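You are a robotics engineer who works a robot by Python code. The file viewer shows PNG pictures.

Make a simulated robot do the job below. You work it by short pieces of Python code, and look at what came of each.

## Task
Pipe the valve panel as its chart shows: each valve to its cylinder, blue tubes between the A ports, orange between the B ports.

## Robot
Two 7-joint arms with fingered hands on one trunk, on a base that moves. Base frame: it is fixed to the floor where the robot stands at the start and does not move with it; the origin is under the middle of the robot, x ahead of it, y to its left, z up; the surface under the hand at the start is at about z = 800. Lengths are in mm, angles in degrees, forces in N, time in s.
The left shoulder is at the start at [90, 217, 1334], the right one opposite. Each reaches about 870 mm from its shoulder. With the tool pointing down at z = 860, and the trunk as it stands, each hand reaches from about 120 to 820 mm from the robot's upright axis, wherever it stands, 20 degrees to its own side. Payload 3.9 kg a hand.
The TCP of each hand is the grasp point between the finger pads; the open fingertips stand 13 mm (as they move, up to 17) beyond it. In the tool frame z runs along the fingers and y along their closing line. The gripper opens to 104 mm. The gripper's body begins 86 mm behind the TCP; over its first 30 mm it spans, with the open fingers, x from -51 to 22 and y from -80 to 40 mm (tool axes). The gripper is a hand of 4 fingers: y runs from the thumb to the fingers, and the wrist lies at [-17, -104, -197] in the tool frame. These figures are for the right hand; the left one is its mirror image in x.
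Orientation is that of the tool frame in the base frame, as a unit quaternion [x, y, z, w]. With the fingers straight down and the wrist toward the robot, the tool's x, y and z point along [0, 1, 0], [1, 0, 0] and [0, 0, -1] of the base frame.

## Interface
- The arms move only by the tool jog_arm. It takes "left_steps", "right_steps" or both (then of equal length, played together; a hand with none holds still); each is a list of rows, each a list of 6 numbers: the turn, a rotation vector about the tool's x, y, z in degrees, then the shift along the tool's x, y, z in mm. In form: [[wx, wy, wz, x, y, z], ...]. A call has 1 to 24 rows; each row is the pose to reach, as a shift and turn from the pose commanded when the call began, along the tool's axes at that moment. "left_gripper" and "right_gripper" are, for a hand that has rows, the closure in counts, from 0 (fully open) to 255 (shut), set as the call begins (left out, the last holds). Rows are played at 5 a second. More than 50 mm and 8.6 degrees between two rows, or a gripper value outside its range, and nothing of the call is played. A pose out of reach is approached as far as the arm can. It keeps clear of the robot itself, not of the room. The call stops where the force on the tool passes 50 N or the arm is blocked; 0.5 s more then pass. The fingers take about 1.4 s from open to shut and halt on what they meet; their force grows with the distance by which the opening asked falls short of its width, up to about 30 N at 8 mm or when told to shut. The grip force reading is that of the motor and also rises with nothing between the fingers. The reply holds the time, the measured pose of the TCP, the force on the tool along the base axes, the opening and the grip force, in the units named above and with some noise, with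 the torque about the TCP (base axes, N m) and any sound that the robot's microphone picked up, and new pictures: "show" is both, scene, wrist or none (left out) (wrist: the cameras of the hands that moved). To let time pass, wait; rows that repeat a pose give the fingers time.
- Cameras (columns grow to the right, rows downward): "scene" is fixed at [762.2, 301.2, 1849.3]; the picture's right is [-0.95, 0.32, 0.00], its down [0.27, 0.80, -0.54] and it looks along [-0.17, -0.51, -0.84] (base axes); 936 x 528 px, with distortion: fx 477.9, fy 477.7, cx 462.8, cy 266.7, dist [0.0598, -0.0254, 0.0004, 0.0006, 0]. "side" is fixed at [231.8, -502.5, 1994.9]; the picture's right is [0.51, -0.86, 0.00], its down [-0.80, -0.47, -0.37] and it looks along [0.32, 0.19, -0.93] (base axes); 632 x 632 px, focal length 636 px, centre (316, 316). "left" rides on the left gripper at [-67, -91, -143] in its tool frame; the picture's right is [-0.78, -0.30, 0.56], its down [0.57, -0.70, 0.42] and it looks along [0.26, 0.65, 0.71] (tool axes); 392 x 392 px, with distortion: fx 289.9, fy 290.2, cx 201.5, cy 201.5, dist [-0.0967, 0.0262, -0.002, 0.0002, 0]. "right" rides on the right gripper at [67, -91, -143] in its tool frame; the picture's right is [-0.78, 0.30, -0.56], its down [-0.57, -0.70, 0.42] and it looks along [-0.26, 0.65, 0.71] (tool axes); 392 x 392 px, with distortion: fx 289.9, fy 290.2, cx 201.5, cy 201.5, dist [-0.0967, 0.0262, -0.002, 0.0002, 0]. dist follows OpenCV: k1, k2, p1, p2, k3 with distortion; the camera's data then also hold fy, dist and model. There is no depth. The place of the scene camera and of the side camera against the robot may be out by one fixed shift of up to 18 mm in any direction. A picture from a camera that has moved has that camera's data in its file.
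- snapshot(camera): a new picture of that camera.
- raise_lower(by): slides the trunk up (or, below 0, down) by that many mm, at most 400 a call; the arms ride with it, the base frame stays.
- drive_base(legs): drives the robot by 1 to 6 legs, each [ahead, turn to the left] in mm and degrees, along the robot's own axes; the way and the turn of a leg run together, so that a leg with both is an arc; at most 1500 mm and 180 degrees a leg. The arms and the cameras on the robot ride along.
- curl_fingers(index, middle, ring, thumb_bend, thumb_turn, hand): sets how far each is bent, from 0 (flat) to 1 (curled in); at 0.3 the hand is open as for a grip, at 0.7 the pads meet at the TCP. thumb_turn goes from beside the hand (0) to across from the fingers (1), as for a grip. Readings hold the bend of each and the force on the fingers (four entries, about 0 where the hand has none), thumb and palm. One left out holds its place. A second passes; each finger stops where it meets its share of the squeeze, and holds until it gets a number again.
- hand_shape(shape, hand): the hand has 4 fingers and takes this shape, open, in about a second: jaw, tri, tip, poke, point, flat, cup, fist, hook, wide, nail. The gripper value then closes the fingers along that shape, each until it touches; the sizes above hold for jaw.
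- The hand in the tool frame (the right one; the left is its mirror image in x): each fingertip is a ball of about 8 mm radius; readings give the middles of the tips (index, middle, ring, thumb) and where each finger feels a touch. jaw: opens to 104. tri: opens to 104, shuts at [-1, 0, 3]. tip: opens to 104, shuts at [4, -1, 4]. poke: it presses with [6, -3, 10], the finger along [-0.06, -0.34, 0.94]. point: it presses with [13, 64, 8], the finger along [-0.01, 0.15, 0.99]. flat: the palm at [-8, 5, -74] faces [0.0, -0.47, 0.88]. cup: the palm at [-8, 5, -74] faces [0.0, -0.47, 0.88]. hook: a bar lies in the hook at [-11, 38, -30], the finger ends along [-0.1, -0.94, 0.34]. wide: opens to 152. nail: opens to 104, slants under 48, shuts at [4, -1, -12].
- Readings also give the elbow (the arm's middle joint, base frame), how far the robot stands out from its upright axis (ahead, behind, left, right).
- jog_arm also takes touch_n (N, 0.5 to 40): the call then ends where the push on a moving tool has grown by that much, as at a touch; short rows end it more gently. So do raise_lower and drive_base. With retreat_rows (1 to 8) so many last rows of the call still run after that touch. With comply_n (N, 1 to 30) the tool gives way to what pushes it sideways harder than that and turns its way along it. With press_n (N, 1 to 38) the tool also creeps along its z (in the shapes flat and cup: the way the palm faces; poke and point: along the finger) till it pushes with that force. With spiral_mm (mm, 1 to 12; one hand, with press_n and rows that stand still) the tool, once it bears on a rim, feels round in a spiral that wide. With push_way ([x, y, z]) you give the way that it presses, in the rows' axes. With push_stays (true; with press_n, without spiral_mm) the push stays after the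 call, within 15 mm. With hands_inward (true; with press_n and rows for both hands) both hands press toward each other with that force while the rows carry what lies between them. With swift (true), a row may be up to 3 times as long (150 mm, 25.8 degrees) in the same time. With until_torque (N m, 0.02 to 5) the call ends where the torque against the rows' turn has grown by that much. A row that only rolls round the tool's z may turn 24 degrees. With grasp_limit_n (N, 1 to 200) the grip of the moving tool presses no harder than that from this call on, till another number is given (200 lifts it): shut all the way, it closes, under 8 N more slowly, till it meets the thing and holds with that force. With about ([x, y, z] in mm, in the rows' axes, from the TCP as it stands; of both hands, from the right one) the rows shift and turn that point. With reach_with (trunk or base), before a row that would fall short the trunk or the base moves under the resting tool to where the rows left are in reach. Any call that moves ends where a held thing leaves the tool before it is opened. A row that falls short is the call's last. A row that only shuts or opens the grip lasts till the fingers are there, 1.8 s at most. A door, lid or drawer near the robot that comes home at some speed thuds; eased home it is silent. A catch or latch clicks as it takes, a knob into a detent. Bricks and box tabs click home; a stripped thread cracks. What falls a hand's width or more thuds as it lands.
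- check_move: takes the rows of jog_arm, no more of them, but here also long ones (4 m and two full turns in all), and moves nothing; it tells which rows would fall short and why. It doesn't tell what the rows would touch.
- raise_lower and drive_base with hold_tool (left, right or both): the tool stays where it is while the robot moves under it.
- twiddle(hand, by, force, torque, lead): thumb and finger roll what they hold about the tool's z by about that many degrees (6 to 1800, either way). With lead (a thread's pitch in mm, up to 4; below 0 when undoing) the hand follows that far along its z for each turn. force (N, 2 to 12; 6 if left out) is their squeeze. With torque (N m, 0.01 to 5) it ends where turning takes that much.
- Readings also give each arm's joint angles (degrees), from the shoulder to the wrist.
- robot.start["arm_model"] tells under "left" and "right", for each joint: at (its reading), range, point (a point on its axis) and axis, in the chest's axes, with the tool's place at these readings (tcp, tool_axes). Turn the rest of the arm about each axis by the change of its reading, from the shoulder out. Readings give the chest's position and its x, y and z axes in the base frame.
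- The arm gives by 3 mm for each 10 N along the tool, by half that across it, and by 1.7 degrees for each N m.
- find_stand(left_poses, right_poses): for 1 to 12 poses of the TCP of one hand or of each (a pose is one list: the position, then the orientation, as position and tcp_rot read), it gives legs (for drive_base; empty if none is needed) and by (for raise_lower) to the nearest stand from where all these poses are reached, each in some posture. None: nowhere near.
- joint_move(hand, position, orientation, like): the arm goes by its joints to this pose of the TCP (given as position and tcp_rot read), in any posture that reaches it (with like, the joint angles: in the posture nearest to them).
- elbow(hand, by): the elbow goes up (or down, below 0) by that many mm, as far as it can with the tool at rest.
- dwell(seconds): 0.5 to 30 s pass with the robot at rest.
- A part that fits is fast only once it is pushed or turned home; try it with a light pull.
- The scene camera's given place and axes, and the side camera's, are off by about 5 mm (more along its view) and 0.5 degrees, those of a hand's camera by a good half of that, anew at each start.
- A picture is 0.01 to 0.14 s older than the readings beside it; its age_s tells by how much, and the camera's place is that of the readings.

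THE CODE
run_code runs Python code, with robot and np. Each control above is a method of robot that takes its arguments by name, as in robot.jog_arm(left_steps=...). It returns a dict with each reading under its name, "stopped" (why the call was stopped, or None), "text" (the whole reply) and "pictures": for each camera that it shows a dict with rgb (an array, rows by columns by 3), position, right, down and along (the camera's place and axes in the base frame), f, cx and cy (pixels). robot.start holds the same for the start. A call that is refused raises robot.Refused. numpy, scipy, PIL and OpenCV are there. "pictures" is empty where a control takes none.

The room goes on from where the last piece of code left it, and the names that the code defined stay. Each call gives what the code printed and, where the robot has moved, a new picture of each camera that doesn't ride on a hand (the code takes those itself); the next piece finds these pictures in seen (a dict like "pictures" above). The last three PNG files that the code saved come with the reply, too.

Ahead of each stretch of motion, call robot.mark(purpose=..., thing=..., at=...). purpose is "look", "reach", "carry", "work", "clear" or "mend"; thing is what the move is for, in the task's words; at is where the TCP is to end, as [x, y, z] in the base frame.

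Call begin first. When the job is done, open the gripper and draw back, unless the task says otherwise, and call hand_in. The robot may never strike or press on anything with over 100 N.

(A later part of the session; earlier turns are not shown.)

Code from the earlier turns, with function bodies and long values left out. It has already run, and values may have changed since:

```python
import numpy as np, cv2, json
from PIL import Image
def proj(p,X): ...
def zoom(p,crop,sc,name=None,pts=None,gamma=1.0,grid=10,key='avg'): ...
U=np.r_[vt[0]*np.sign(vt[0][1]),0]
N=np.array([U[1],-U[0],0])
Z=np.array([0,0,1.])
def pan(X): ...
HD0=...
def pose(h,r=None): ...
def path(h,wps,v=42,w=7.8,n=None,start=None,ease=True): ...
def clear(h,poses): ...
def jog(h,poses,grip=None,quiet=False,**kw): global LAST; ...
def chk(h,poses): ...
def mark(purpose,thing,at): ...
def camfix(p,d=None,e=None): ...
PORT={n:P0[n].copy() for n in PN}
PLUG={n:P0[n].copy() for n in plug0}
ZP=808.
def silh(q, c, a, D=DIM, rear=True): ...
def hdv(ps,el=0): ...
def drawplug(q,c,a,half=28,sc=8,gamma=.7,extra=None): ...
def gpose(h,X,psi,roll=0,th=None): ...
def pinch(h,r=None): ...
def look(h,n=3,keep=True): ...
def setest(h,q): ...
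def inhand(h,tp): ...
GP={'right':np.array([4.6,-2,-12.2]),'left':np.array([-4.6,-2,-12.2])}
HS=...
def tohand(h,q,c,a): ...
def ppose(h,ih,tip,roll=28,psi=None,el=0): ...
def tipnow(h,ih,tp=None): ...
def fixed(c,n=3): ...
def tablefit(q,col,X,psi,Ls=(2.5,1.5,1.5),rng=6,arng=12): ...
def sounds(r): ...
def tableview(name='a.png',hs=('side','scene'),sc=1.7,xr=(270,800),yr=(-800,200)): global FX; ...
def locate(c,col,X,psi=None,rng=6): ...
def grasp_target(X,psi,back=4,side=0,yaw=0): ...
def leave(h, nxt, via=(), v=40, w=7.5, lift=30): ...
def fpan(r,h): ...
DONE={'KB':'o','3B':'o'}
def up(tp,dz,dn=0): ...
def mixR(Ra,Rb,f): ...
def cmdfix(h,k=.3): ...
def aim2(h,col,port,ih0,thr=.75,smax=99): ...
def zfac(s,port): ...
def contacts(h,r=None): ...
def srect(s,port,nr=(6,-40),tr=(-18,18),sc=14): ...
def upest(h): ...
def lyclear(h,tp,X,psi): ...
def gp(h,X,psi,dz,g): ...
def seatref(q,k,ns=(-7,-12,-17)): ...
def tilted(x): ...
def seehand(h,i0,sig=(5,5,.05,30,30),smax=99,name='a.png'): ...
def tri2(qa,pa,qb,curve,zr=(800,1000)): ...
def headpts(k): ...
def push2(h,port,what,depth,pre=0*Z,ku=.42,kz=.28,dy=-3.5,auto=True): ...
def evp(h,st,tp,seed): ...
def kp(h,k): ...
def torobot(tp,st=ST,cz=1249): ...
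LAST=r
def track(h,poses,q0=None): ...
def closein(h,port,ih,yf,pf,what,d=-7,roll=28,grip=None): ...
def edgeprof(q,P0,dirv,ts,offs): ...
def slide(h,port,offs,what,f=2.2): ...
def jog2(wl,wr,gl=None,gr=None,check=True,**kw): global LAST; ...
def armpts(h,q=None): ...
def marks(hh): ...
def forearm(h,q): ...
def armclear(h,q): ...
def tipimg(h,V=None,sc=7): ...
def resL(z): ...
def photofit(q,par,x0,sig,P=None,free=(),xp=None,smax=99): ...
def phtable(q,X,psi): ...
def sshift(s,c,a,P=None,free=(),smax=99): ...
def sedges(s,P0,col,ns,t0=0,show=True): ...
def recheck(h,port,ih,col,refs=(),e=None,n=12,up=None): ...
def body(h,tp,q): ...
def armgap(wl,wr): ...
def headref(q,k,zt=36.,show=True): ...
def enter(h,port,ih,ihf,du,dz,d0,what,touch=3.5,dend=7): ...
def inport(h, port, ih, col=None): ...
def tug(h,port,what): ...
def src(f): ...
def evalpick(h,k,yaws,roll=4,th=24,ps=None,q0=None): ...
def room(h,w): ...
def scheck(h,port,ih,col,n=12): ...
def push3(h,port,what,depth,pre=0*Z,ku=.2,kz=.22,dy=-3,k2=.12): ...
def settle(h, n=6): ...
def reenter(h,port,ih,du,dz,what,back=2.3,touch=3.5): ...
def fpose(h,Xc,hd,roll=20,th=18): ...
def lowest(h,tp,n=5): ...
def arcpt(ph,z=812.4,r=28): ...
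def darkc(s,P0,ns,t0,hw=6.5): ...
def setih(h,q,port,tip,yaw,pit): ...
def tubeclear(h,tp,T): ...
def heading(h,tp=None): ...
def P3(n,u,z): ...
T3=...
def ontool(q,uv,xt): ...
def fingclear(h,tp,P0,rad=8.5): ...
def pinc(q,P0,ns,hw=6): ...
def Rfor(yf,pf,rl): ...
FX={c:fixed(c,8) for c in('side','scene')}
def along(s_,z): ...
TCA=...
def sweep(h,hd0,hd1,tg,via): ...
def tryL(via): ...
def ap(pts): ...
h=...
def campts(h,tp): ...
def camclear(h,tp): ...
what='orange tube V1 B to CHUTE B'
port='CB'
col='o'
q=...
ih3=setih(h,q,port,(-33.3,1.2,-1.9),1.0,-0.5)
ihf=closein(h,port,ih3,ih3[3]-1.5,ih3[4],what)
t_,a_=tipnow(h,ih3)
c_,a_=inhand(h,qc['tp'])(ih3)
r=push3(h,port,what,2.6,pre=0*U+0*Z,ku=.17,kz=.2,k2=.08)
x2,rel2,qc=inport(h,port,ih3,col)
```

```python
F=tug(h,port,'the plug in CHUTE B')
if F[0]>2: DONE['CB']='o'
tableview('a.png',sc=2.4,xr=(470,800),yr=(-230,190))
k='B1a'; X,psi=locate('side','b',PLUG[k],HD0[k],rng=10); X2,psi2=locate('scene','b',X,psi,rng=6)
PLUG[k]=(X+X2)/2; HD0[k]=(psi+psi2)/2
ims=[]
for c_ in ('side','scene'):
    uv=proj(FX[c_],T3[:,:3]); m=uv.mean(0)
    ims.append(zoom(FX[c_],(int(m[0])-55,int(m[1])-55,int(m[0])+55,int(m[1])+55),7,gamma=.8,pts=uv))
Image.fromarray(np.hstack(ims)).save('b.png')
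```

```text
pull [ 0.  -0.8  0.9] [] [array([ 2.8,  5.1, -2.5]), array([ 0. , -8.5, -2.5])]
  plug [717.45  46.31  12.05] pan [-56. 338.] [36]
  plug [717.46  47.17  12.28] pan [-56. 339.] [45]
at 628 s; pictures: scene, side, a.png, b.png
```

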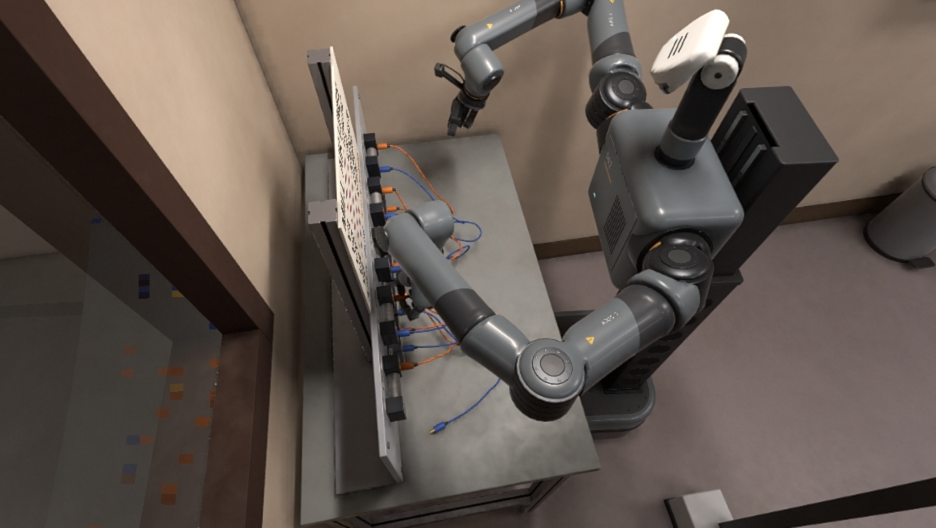

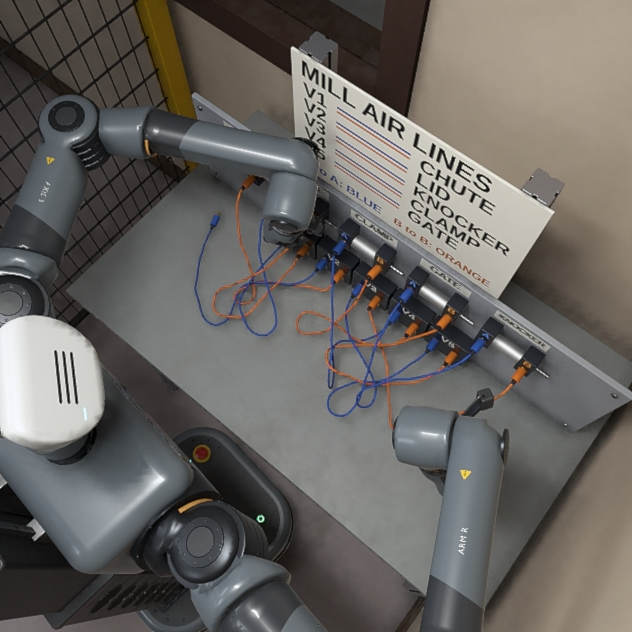

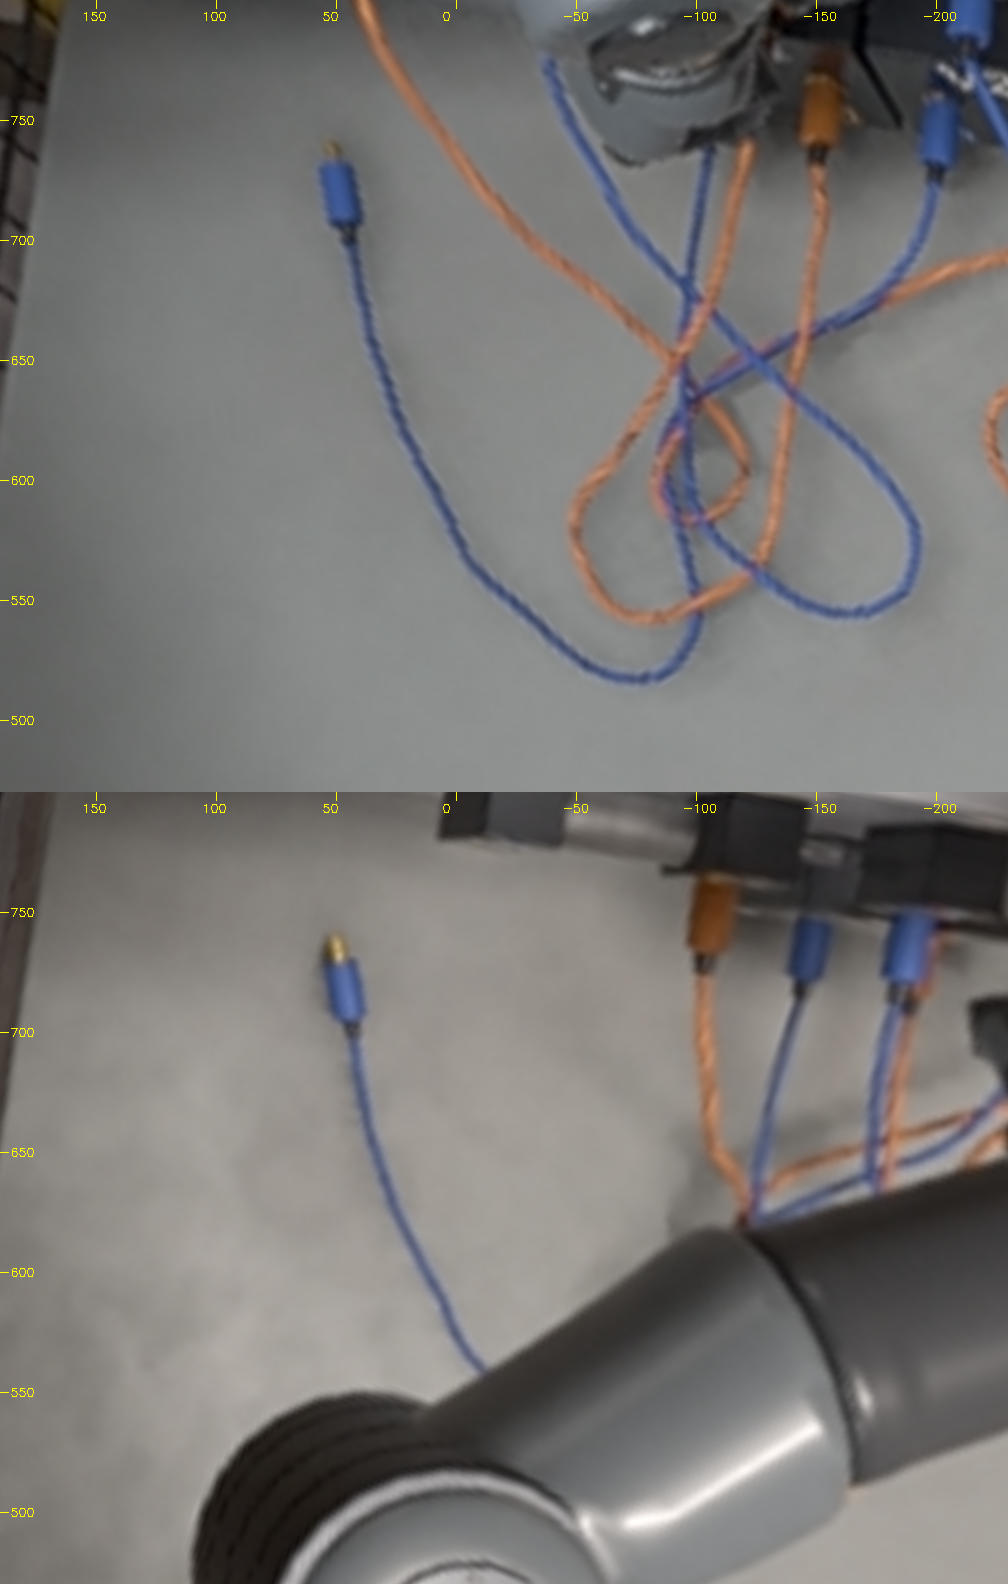

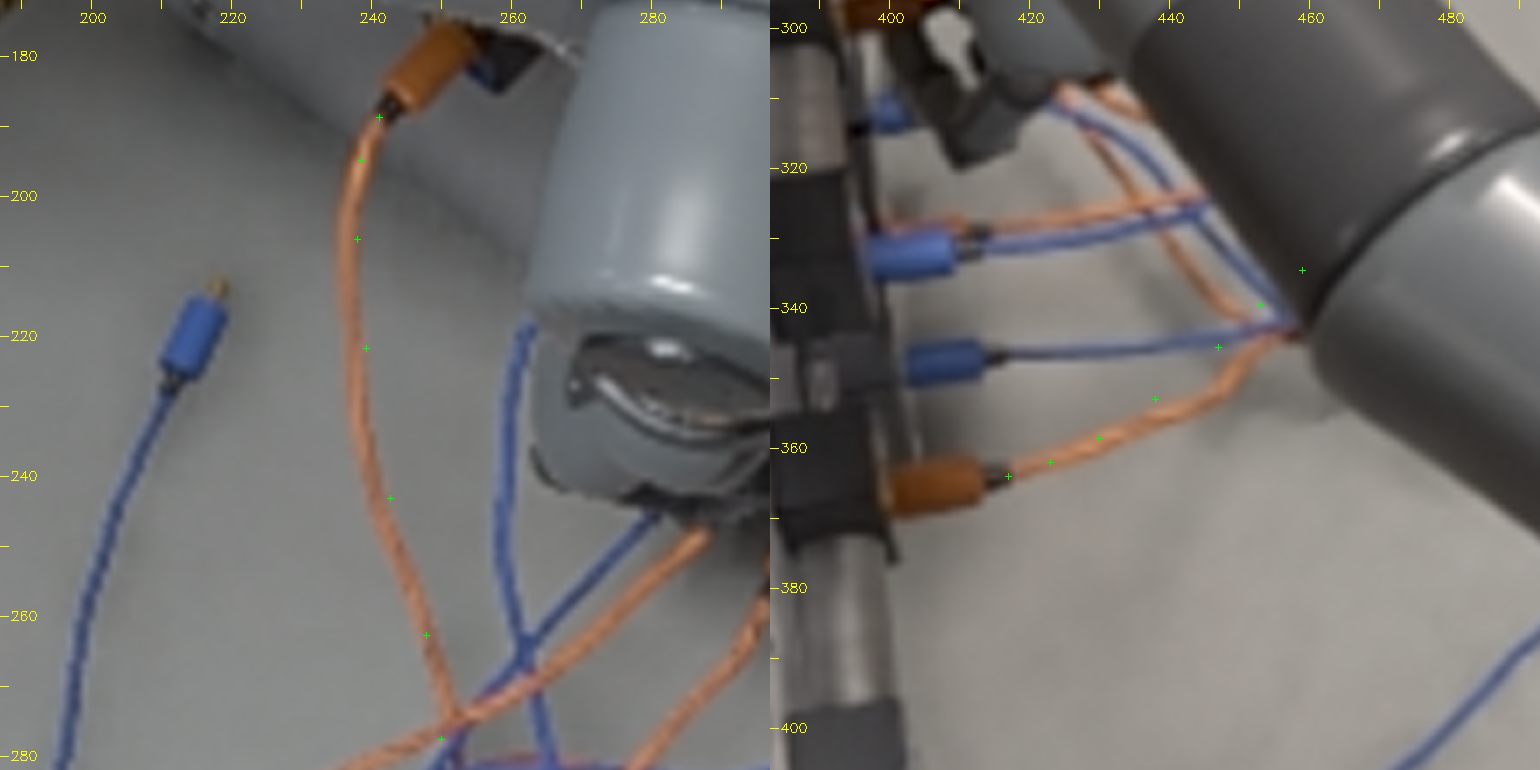

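```python
print(pan(pose(h)[0]).round(1), LAST['left_ft_force'], LAST.get('left_mean force'), LAST['left_grip_force'])
x2,rel2,qc=inport(h,port,ih3,col); print(seatref(dict(qc),'CA'))
```

```text
[[-17.1 104.  964.1]] [-0.1, -0.8, 0.9] None 14.4
  in hand [ 5.9 -1.5  0.2 -3.5 -5. ] 2.6 tip [10.8 -0.1  1.4] axis [ 2.  -2.5] 12.4
   edges [-7.71  6.41] centre -0.65 width 14.1 levels [63.  2. 68.]
   upper edge if in line -7.4
   CA seen at du,width [(np.float64(-1.47), np.float32(14.2)), (np.float64(-1.29), np.float32(14.6)), (np.float64(-1.28), np.float32(14.4))] rear end n -24.4
-1.3466666666666667
at 628 s; pictures: a.png
```

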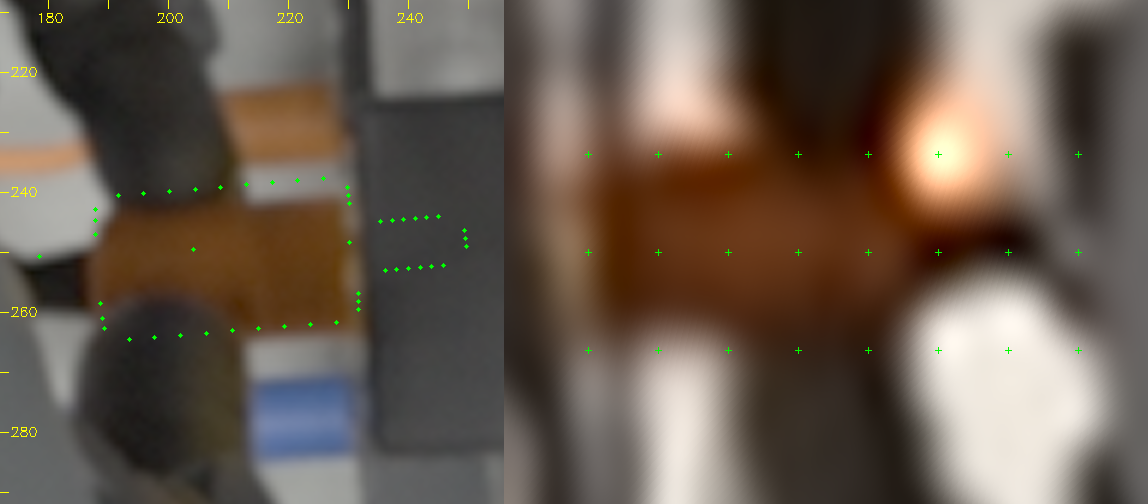

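```python
p,R=pose(h); mark('work','light pull on the plug in CHUTE B',p-1.5*N)
r=jog(h,[(p-f*3.4*N,R) for f in (.55,1,1)],quiet=True); F=fpan(r,h); print(F,sounds(r),pan(pose(h)[0]).round(1))
x2,rel2,qc=inport(h,port,ih3,col)
if F[0]>2 and rel2[0]>9.5: DONE['CB']='o'
print(len(DONE))
```

```text
[7.4 0.8 1.3] [] [[-17.5 103.9 963.8]]
  in hand [ 5.8 -1.6  0.2 -3.  -4.9] 2.7 tip [10.2  0.4  1. ] axis [ 2.6 -2.4] 11.2
   edges [-7.89  6.47] centre -0.71 width 14.4 levels [72.  3. 77.]
   upper edge if in line -7.4
19
at 629 s; pictures: scene, side, a.png
```

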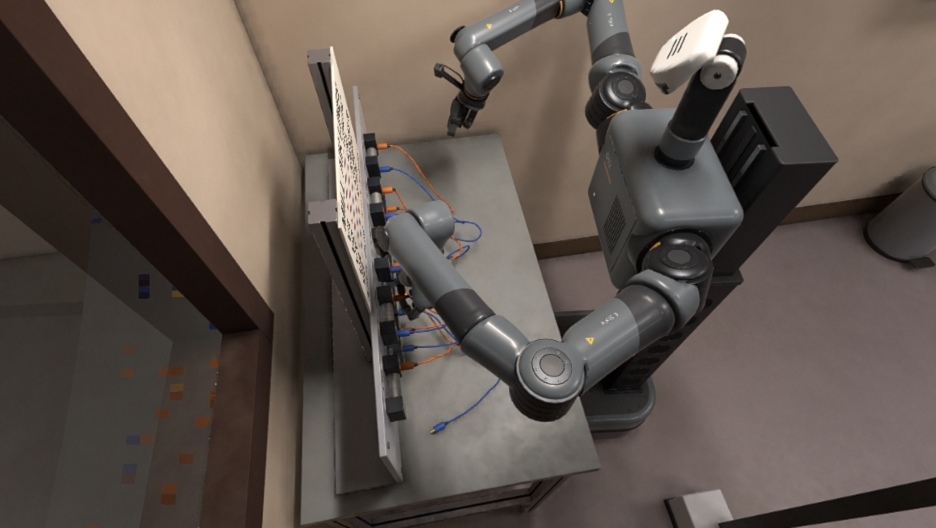

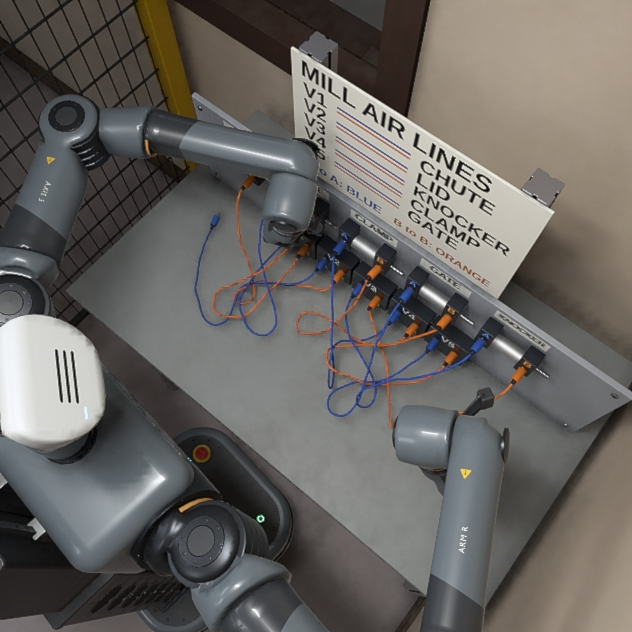

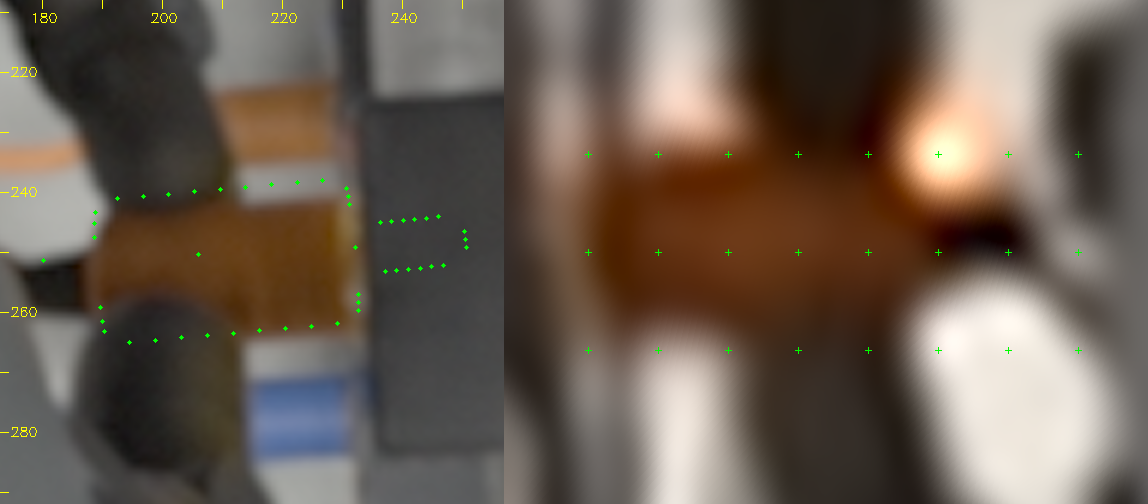

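```python
X,psi=PLUG['B1a'],HD0['B1a']
TLBp=np.array([PORT['LB'],PORT['LB']-26*N])
for hd in (-4,-8,-12,-16):
    for th,ro in ((28.5,3),(28.5,6),(28.5,9)):
        tg=gp(h,X,psi,1.5,dict(back=4.2,side=0,yaw=hd-psi,roll=ro,th=th))
        print(hd,th,ro,camclear(h,tg),'low',lowest(h,tg,4),'LB',tubeclear(h,tg,T3),'plug',tubeclear(h,tg,TLBp)[0][1]-5)
print(HS[15:].round())
```

```text
-4 28.5 3 {'heads': 32, 'plate': 62, 'LBplug': 2, 'LBtube': 2, 'c': [-43, 258, 979]} low [(0, -0.7), (10, 0.4), (4, 1.6), (1, 3.6)] LB [(18, -7.4), (19, -1.1), (20, 8.7)] plug -1.4
-4 28.5 6 {'heads': 33, 'plate': 63, 'LBplug': 2, 'LBtube': 2, 'c': [-44, 267, 983]} low [(0, -1.7), (10, -0.6), (1, 2.0), (4, 2.6)] LB [(18, 1.7), (19, 4.3), (20, 15.4)] plug 2.2
-4 28.5 9 {'heads': 34, 'plate': 64, 'LBplug': 4, 'LBtube': 9, 'c': [-45, 276, 987]} low [(0, -2.7), (10, -1.6), (1, 0.4), (8, 3.4)] LB [(18, 10.8), (19, 12.1), (20, 22.5)] plug 8.7
-8 28.5 3 {'heads': 38, 'plate': 68, 'LBplug': 6, 'LBtube': 4, 'c': [-49, 257, 979]} low [(0, -0.7), (10, 0.4), (4, 1.6), (1, 3.6)] LB [(18, -5.6), (19, 0.6), (20, 13.2)] plug 3.6999999999999993
-8 28.5 6 {'heads': 38, 'plate': 68, 'LBplug': 7, 'LBtube': 3, 'c': [-49, 266, 983]} low [(0, -1.7), (10, -0.6), (1, 2.0), (4, 2.6)] LB [(18, 2.6), (19, 5.8), (20, 19.5)] plug 5.9
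-8 28.5 9 {'heads': 38, 'plate': 68, 'LBplug': 9, 'LBtube': 10, 'c': [-49, 275, 987]} low [(0, -2.7), (10, -1.6), (1, 0.4), (8, 3.4)] LB [(18, 11.5), (19, 13.3), (20, 26.1)] plug 11.0
-12 28.5 3 {'heads': 43, 'plate': 73, 'LBplug': 11, 'LBtube': 3, 'c': [-54, 256, 979]} low [(0, -0.7), (10, 0.4), (4, 1.6), (1, 3.6)] LB [(18, -2.1), (19, 3.7), (20, 18.0)] plug 9.0
-12 28.5 6 {'heads': 42, 'plate': 72, 'LBplug': 12, 'LBtube': 5, 'c': [-54, 265, 983]} low [(0, -1.7), (10, -0.6), (1, 2.0), (4, 2.6)] LB [(18, 4.4), (19, 7.8), (20, 23.7)] plug 10.1
-12 28.5 9 {'heads': 42, 'plate': 72, 'LBplug': 14, 'LBtube': 12, 'c': [-53, 274, 987]} low [(0, -2.7), (10, -1.6), (1, 0.4), (8, 3.4)] LB [(18, 12.4), (19, 14.7), (20, 29.9)] plug 13.899999999999999
-16 28.5 3 {'heads': 48, 'plate': 78, 'LBplug': 16, 'LBtube': 2, 'c': [-60, 256, 979]} low [(0, -0.7), (10, 0.4), (4, 1.6), (1, 3.6)] LB [(18, 1.7), (19, 7.4), (20, 23.1)] plug 14.3
-16 28.5 6 {'heads': 47, 'plate': 77, 'LBplug': 16, 'LBtube': 8, 'c': [-59, 265, 983]} low [(0, -1.7), (10, -0.6), (1, 2.0), (4, 2.6)] LB [(18, 7.3), (19, 10.8), (20, 28.1)] plug 14.5
-16 28.5 9 {'heads': 45, 'plate': 75, 'LBplug': 17, 'LBtube': 13, 'c': [-58, 274, 987]} low [(0, -2.7), (10, -1.6), (1, 0.4), (8, 3.4)] LB [(18, 14.0), (19, 16.5), (20, 33.8)] plug 17.2
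[[ -15.  -35. -122.   36.]
 [ -17.  -70. -153.   40.]
 [ -17. -104. -197.   52.]
 [  70.  -98. -151.   12.]
 [  73. -106. -160.   12.]
 [  45.  -95. -160.    9.]]
at 629 s; pictures: none, as the robot has not moved
```

```python
g=dict(back=4.2,side=0,yaw=-10-psi,roll=7.5,th=28)
tg=gp(h,X,psi,15,g)
vs=[gpose(h,P3(-72,190,1020),-8,24,26),gpose(h,P3(-84,310,985),-12,16,27),gpose(h,P3(-80,350,900),-12,10,28),up(tg,26,-5)]
w=leave(h,[tg],via=vs,v=42)
T=track(h,w); print(len(w),T[:,3].round().astype(int).tolist(),T[:,4].max().round(1)); print('arm',[armclear(h,t[5:])[0] for t in T]); print('hand',[int(clear(h,[x_])[3][0]) for x_ in w])
print('LB',[int(tubeclear(h,x_,T3)[0][1]) for x_ in w],'\nCA',[int(tubeclear(h,x_,TCA)[0][1]) for x_ in w],'\ncam',[min(v for k_,v in camclear(h,x_).items() if k_!='c') for x_ in w])
print('CAplug',[fingclear(h,x_,PORT['CA'])[0] for x_ in w])
print(camclear(h,gp(h,X,psi,0,g)),lowest(h,gp(h,X,psi,0,g)),lyclear(h,gp(h,X,psi,2,g),X,psi))
print([pan(x_[0]+x_[1]@GP[h])[0].round().tolist() for x_ in w])
```

```text
15 [21, 21, 20, 19, 18, 18, 19, 21, 20, 19, 19, 20, 25, 29, 31] 0.0
arm [37, 38, 44, 56, 69, 90, 102, 116, 134, 151, 146, 119, 83, 51, 37]
hand [4, 5, 12, 26, 39, 59, 66, 71, 74, 75, 75, 77, 56, 40, 37]
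LB [78, 77, 76, 77, 70, 59, 46, 40, 43, 47, 49, 58, 54, 28, 14] 
CA [20, 20, 21, 30, 27, 37, 55, 65, 81, 96, 108, 114, 94, 66, 57] 
cam [95, 96, 104, 122, 135, 152, 157, 153, 145, 130, 110, 84, 52, 20, 10]
CAplug [23.4, 23.4, 24.4, 30.7, 30.2, 40.1, 53.1, 77.0, 106.6, 135.4, 158.1, 178.0, 185.2, 197.7, 207.8]
{'heads': 39, 'plate': 69, 'LBplug': 9, 'LBtube': 5, 'c': [-50, 270, 983]} [(0, -3.7), (10, -2.2), (1, -0.3), (4, 1.6), (8, 2.8)] (2.6, 0)
[[-17.0, 110.0, 976.0], [-18.0, 111.0, 977.0], [-24.0, 113.0, 984.0], [-36.0, 120.0, 999.0], [-49.0, 138.0, 1008.0], [-67.0, 171.0, 1018.0], [-75.0, 209.0, 1019.0], [-79.0, 248.0, 1012.0], [-83.0, 285.0, 999.0], [-84.0, 318.0, 978.0], [-84.0, 338.0, 944.0], [-81.0, 350.0, 906.0], [-71.0, 341.0, 869.0], [-62.0, 336.0, 839.0], [-60.0, 337.0, 823.0]]
at 629 s; pictures: none, as the robot has not moved
```

```python
tg1=(tg[0]-3*N+2*U+2*Z,tg[1])
w=leave(h,[tg1],via=vs[:3]+[up(tg1,26,-4)],v=42)
c=chk(h,w)
if c['text'].startswith('every row'):
    cmdfix(h); mark('reach','blue tube of V2 A: free plug',tg[0]); r=jog(h,w,grip=192)
    V=look(h,3); q=camfix(V); q['tp']=V['tcp']; setest(h,q)
    X,psi=tablefit(q,'b',X,psi,rng=5,arng=8)
    X,psi=phtable(q,X,psi)
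    print('pinch off',(pinch(h)-grasp_target(X,psi,g['back'])[0]).round(1),heading(h),camclear(h,pose(h)))
    Image.fromarray(np.hstack([drawplug(q,X,hdv(psi),half=45,sc=8,gamma=.55),cv2.resize(q['rgb'],(720,720))])).save('a.png')
```

```text
check: every row is in reach
left fingertips at the last pose, as now bent (base frame): [[709.0, 58.0, 825.0], [672.0, 53.0, 858.0], [652.0, 50.0, 857.0], [702.0, 36.0, 827.0]] ('table', (np.float64(13.7), 14, 0), 'panel', (np.float64(4.2), 0, 5))
t=632.3 stop=None left pos=[708.1  48.  812.2] pan=[-65.1 337.9 812.2] F=[-0.1, -0.3, 0.7] T=[-0.02, 0.02, -0.01] w=24.9 gf=0.0 ff=[0.0, 0.0, 0.0, 0.1, 0.0, 0.0]
   tips [-9.4, 20.6, -11.5] [-1.2, -22.4, -12.5] q [64.5, 81.1, -85.7, 114.1, -126.6, 82.7, -5.7] chest z 1154.9
   extra {"left joints allow a turn about the tool's z of": [50.0, -280.0]}
  plug [716.71  46.6    8.9 ] pan [-56. 338.] [12]
  photo [716.54  45.61   9.71] 0.9
pinch off [-4.9  3.3 17. ] -9.8 {'heads': 43, 'plate': 73, 'LBplug': 16, 'LBtube': 16, 'c': [-55, 272, 1000]}
at 632 s; pictures: scene, side, a.png
```

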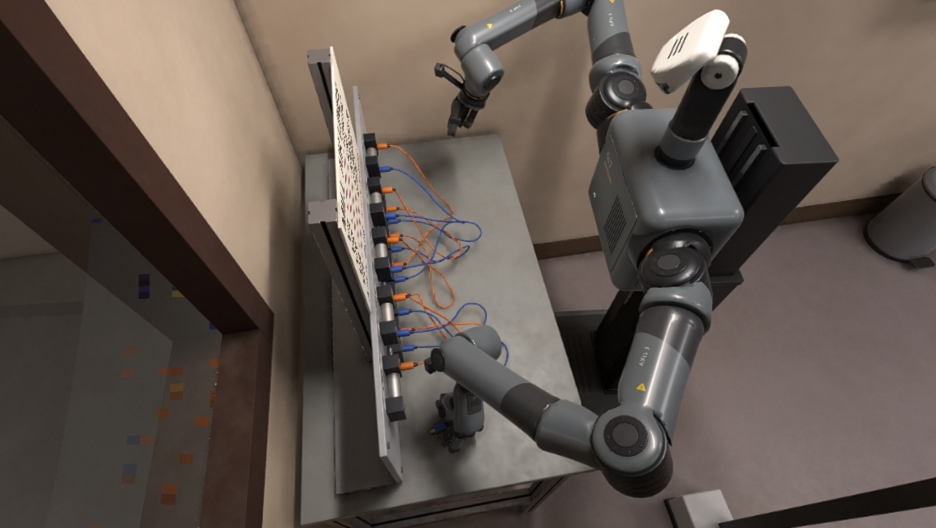

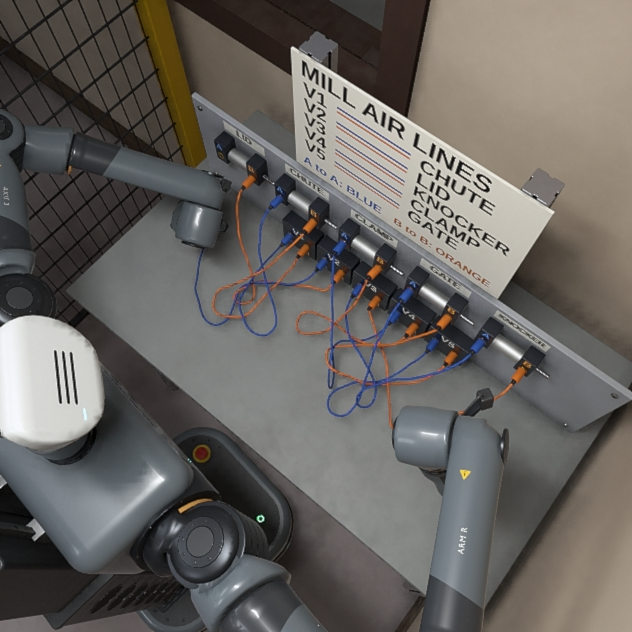

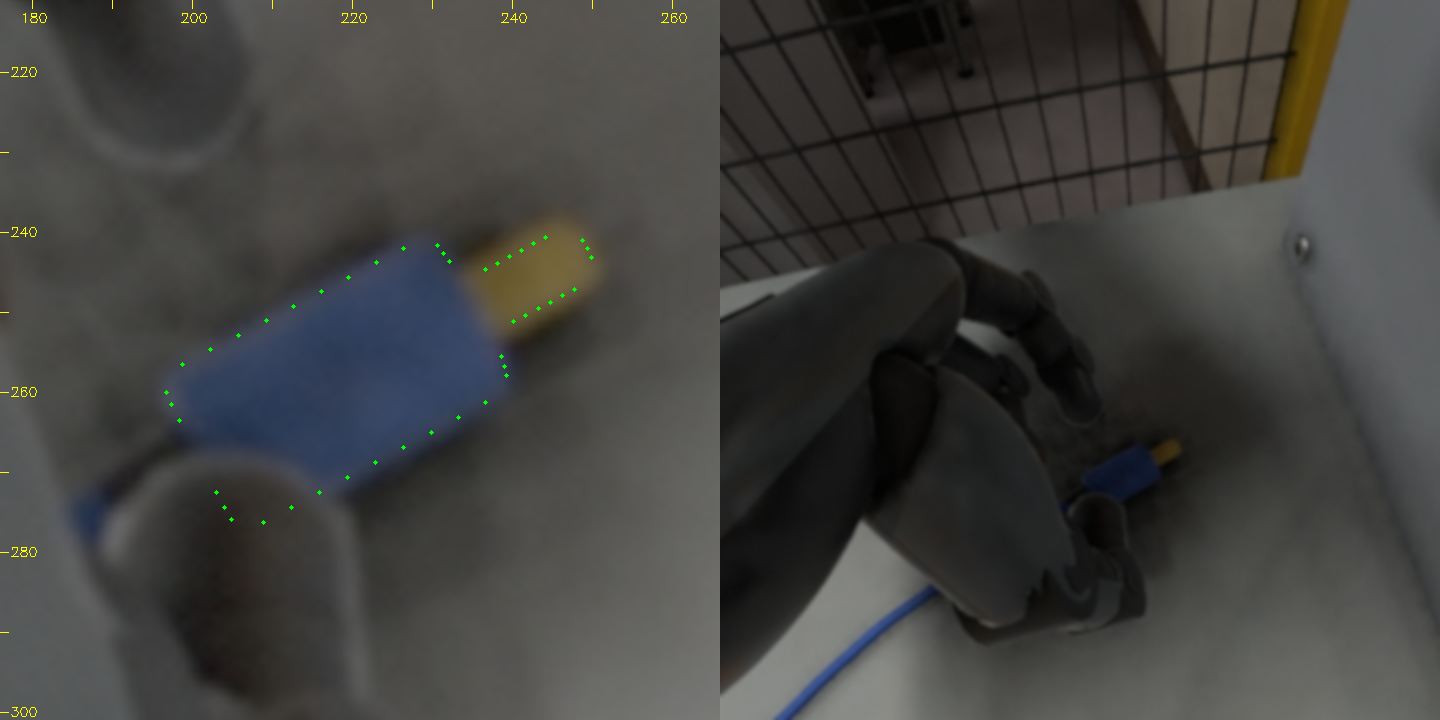

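```python
psi=10.5
g=dict(back=4.2,side=0.8,yaw=-11-psi,roll=6.3,th=28)
print(camclear(h,gp(h,X,psi,1.5,g)))
mark('reach','blue tube of V2 A: free plug',gp(h,X,psi,0,g)[0])
z0=pinch(h)[2]-ZP
r=jog(h,[gp(h,X,psi,dz,g) for dz in(12,8,5,2.5,.8,-.8,-2.4,-4)],touch_n=3)
print('pinch height',round(pinch(h)[2]-ZP,1),r.get('left_touch'),camclear(h,pose(h)))
V=look(h,3); q=camfix(V); q['tp']=V['tcp']; setest(h,q)
X,psi=phtable(q,X,psi)
off=(pinch(h)-X)@np.c_[hdv(psi),hdv(psi+90)]; print('off',off.round(1))
if pinch(h)[2]-ZP<3.8 and -6.5<off[0]<-2 and abs(off[1])<3.5:
    p,R=pose(h); dn=(R.T@(-Z)).round(3).tolist(); a_=hdv(heading(h)); b_=float(np.clip(5.8+off[0],0,2.5))
    r=jog(h,[(p,R),(p-.5*b_*a_,R),(p-b_*a_,R),(p-b_*a_,R),(p-b_*a_,R)],grip=255,grasp_limit_n=16,press_n=6,push_way=dn)
    V=look(h,3); q=camfix(V); q['tp']=V['tcp']; setest(h,q)
    X,psi=tablefit(q,'b',X,heading(h)-2,rng=4.5,arng=16); X,psi=phtable(q,X,psi); ih=tohand(h,q,X,hdv(psi)); print('  gripped',ih.round(2),contacts(h))
Image.fromarray(np.hstack([drawplug(q,X,hdv(psi),half=45,sc=8,gamma=.55),cv2.resize(q['rgb'],(720,720))])).save('a.png')
```

```text
{'heads': 41, 'plate': 71, 'LBplug': 11, 'LBtube': 5, 'c': [-52, 266, 983]}
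t=634.4 stop=stopped in row 7 (left hand): the force on the tool changed by as much as was asked; the commanded pose now lies on the row's line, as far along as the tool got left pos=[714.1  44.  798.9] pan=[-58.6 334.9 798.9] F=[-0.1, -0.1, -0.3] T=[-0.01, 0.02, 0.02] w=26.1 gf=0.1 ff=[0.4, 0.0, 0.1, 0.0, 0.0, 0.0]
   tips [-8.8, 19.3, -12.0] [-1.2, -22.4, -12.5] q [63.6, 78.1, -86.4, 111.9, -129.5, 83.0, -4.5] chest z 1154.8
   extra {'left_touch': [[-4.7, 24.4, -4.6], None, None, None], "left joints allow a turn about the tool's z of": [50.0, -290.0], 'stopped in row 7 (left hand)': "the force on the tool changed by as much as was asked; the commanded pose now lies on the row's line, as far along as the tool got"}
pinch height 3.6 [[-4.7, 24.4, -4.6], None, None, None] {'heads': 41, 'plate': 71, 'LBplug': 11, 'LBtube': 5, 'c': [-52, 265, 986]}
  photo [716.41  45.61  10.8 ] 0.9
off [-3.2 -0.3]
t=636.8 stop=None left pos=[712.6  44.  796.1] pan=[-60.  334.7 796.1] F=[2.7, 0.3, 6.4] T=[-0.02, 0.05, 0.0] w=8.0 gf=16.0 ff=[14.6, 0.1, 0.0, 0.1, 13.6, 0.0]
   tips [-8.2, 7.9, -11.1] [-0.2, -13.7, -13.6] q [63.2, 78.0, -86.5, 112.0, -129.9, 82.8, -4.1] chest z 1154.9
   extra {'left_mean force': [2.46, 0.08, 5.52], 'left_touch': [[-7.3, 4.2, -7.9], None, None, [-1.1, -9.3, -12.4]], 'right_mean force': [0.02, 0.05, 0.18], "left joints allow a turn about the tool's z of": [50.0, -290.0]}
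  plug [715.04  44.83 -17.13] pan [-58. 336.] [10]
  photo [714.51  43.7  -14.78] 0.8
  gripped [ 3.01 -1.01 -0.35 -3.91 -3.96] [array([ 2.9,  6.8, -3.2]), array([-1.7, -7.9, -0.8])]
at 637 s; pictures: scene, side, a.png
```

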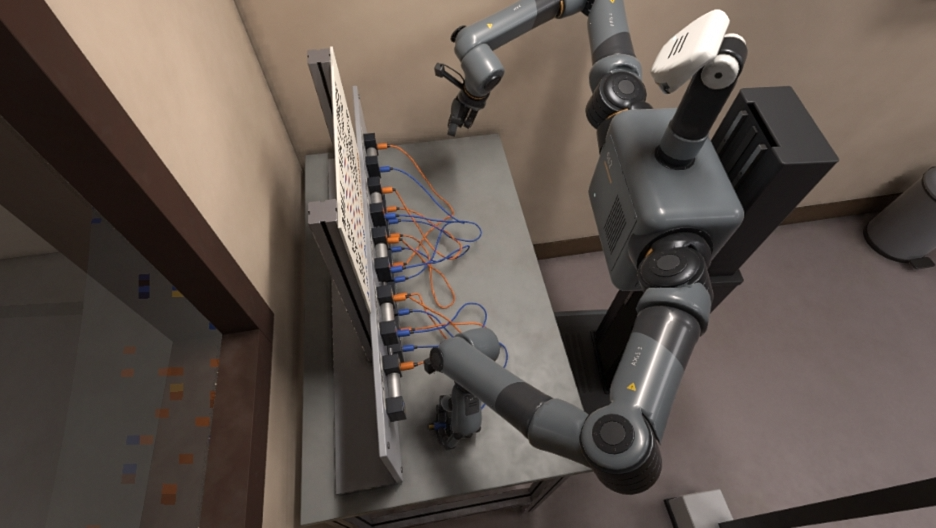

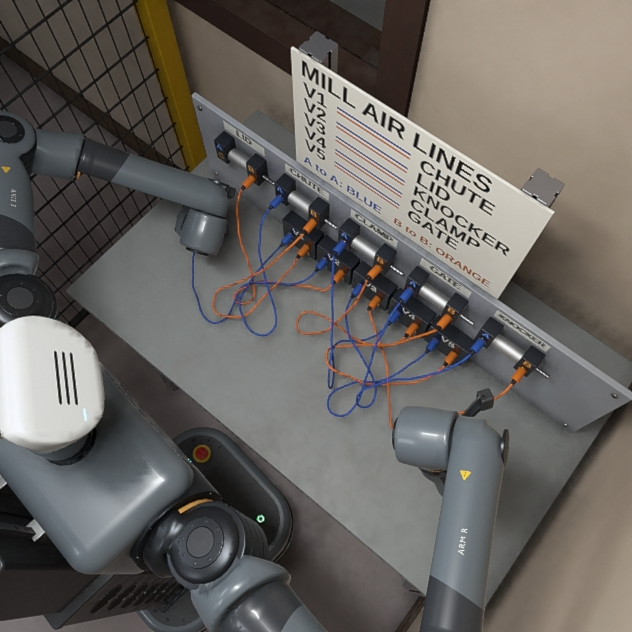

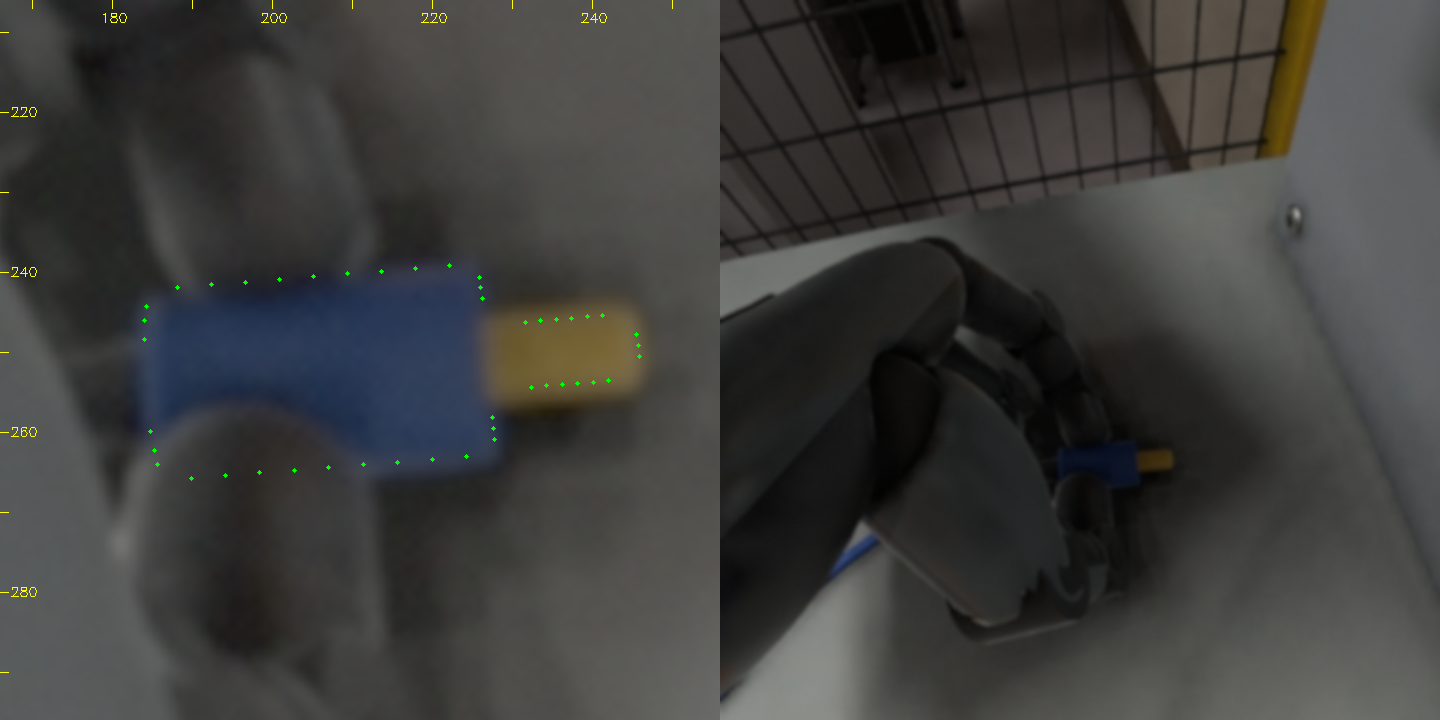

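```python
ih[3]=-4.5; ih[4]=-3
what='blue tube V2 A to LID A'; port='LA'; col='b'
p,R=pose(h); tgt=ppose(h,ih,PORT[port]-35*N,28)
head=[(p+4*Z-1*N,R),(p+13*Z-4*N+1*U,R)]
vs=[(p+70*Z-18*N+5*U,mixR(R,tgt[1],.4)),(tgt[0]-18*N-22*Z,mixR(R,tgt[1],.9))]
w=head+path(h,vs+[tgt],v=30,w=7,start=head[-1])
T=track(h,w); print(len(w),T[:,3].round().astype(int).tolist(),T[:,4].max().round(1)); print('arm',[armclear(h,t[5:])[0] for t in T]); print('hand',[int(clear(h,[x_])[3][0]) for x_ in w])
print('LB',[int(tubeclear(h,x_,T3)[0][1]) for x_ in w],'\ncam',[min(v for k_,v in camclear(h,x_).items() if k_!='c') for x_ in w])
c=chk(h,w)
if c['text'].startswith('every row') and T[:,4].max()<1:
    cmdfix(h); mark('carry',what,tgt[0]); r=jog(h,w,grip=255,grasp_limit_n=16)
    print(contacts(h),upest(h))
    ih[2]=-.35+.6*(upest(h)+2.0)
    q,ih2,im=aim2(h,col,port,ih,thr=.7)
    Image.fromarray(im).save('b.png')
    scheck(h,port,ih2,col); headref(q,port)
```

```text
9 [32, 30, 28, 25, 23, 23, 23, 25, 27] 0.0
arm [33, 41, 57, 87, 106, 125, 142, 148, 148]
hand [42, 45, 49, 60, 75, 68, 67, 57, 48]
LB [6, 14, 34, 60, 54, 52, 50, 52, 53] 
cam [6, 11, 28, 58, 73, 93, 106, 112, 112]
check: every row is in reach
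left fingertips at the last pose, as now bent (base frame): [[713.0, 59.0, 969.0], [680.0, 63.0, 1006.0], [661.0, 57.0, 1008.0], [709.0, 39.0, 979.0]] ('table', (np.float64(1.1), 0, 0), 'panel', (np.float64(42.7), 0, 18))
t=638.9 stop=None left pos=[711.2  46.  962.9] pan=[-61.7 336.4 962.9] F=[0.9, -0.2, -0.3] T=[0.0, 0.03, 0.01] w=6.7 gf=16.1 ff=[13.1, 0.0, 0.0, 0.0, 12.3, 0.1]
   tips [-8.2, 7.9, -11.1] [-0.2, -13.7, -13.6] q [70.5, 102.7, -73.2, 117.0, -94.2, 78.1, -21.2] chest z 1154.8
   extra {'left_touch': [[-6.0, 2.4, -8.0], None, None, [-1.8, -9.1, -8.7]], "left joints allow a turn about the tool's z of": [100.0, -210.0]}
[array([ 2.1,  4.7, -3.5]), array([ 0.4, -7.4, -3.9])] -3.7
  reg ['LA'] shift [ 0.55  0.9   0.07  0.01 -0.01  0.  ] res [0.]
  edge [ 3.  -2.5 -1.4  2.7 -2.3] photo [ 3.68 -2.2  -1.37  1.63 -2.61] rms 2.5 
  tip rel port [-36.25   3.08  -1.66] axis [ 5.9 -3.1]
[-36.25   3.08  -1.66] zf -0.3 apparent tip 3.58 slope 0.119 expected pin 3.04 body 1.85 upper edge -4.86
 pin [(1.8, 46), (1.9, 58), (1.9, 54), (1.9, 40)]
 body [(1.5, 22), (1.6, 30), (1.7, 31), (1.7, 29), (1.8, 26)]
   edges [-4.74  9.03] centre 2.15 width 13.8 levels [134.  16. 135.]
   head LA edges 13.65 -13.62 centre 0.02
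at 639 s; pictures: scene, side, b.png, a.png
```

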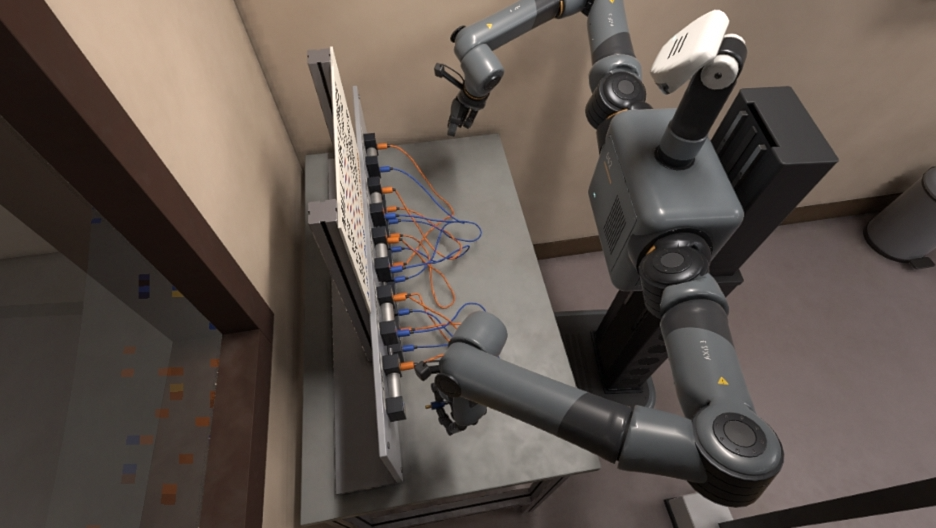

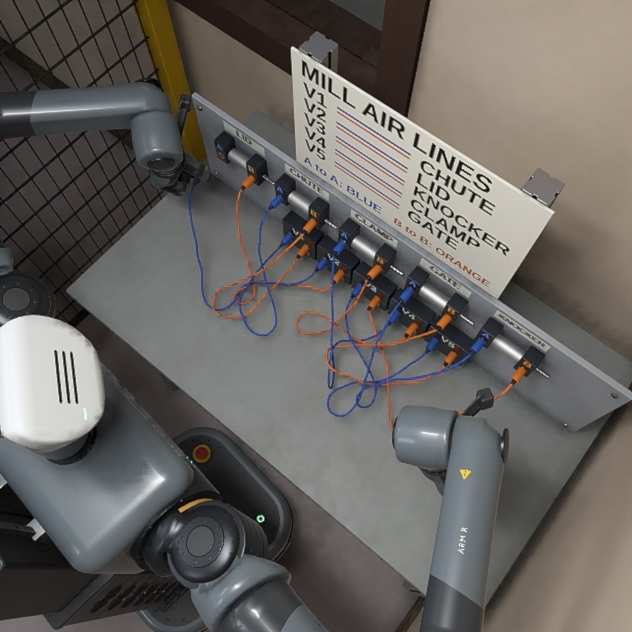

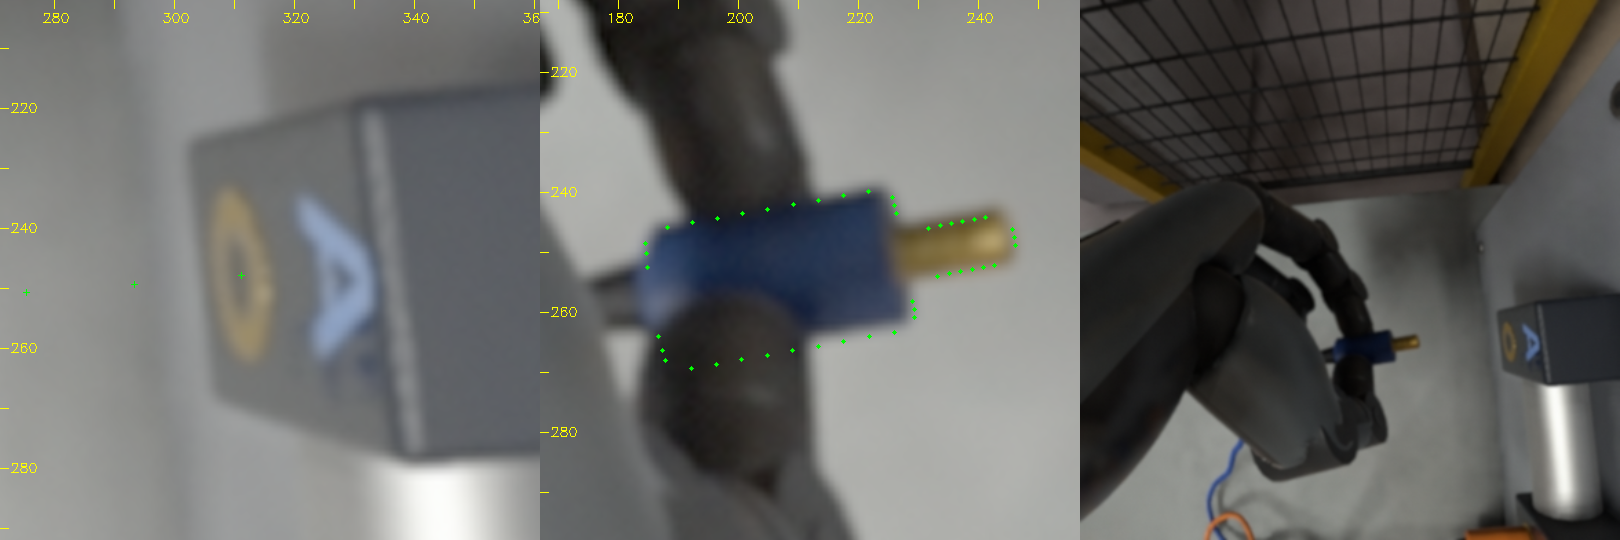

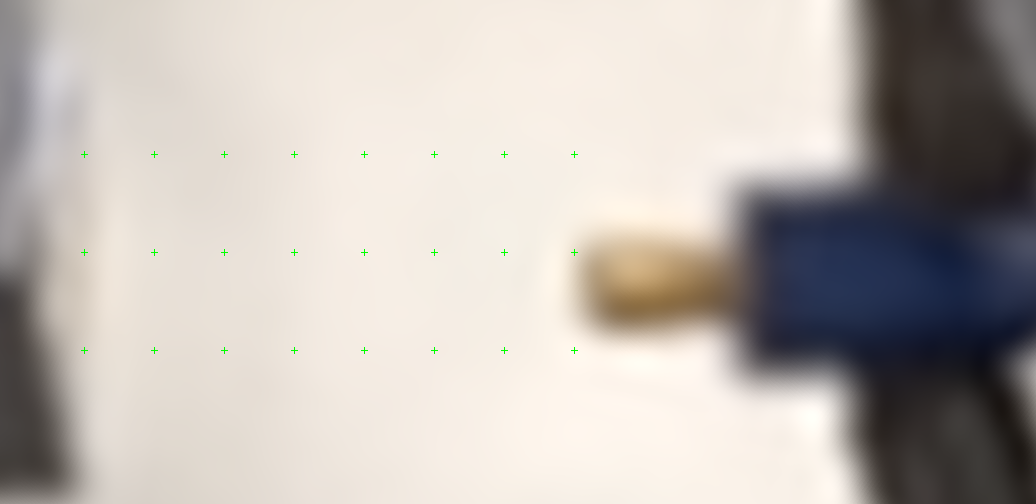

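```python
sd=fixed('side',16); print(zfac(sd,port))
t_,a_=tipnow(h,ih2); c_,a_=inhand(h,q['tp'])(ih2)
u0=proj(sd,PORT[port]-25*N)[0]
pts=np.vstack([proj(sd,silh(sd,c_,a_)[0]),proj(sd,np.array([PORT[port],PORT['LB']-24*N,PORT['LB']-31*N]))])
im=zoom(sd,(int(u0[0])-32,int(u0[1])-32,int(u0[0])+52,int(u0[1])+40),12,gamma=.6,pts=pts)
im2=zoom(sd,(int(u0[0])-32,int(u0[1])-32,int(u0[0])+52,int(u0[1])+40),12,gamma=.6)
Image.fromarray(np.hstack([im,im2])).save('a.png')
```

```text
[0.60541911 0.45402092]
at 639 s; pictures: none, as the robot has not moved
```

```python
Image.fromarray(np.hstack([im,im2])).save('e1.png')
Image.fromarray(np.vstack([srect(sd,port,nr=(6,-68)),srect(sd,'LB',nr=(6,-68))])).save('e2.png')
```

```text
at 639 s; pictures: e2.png
```

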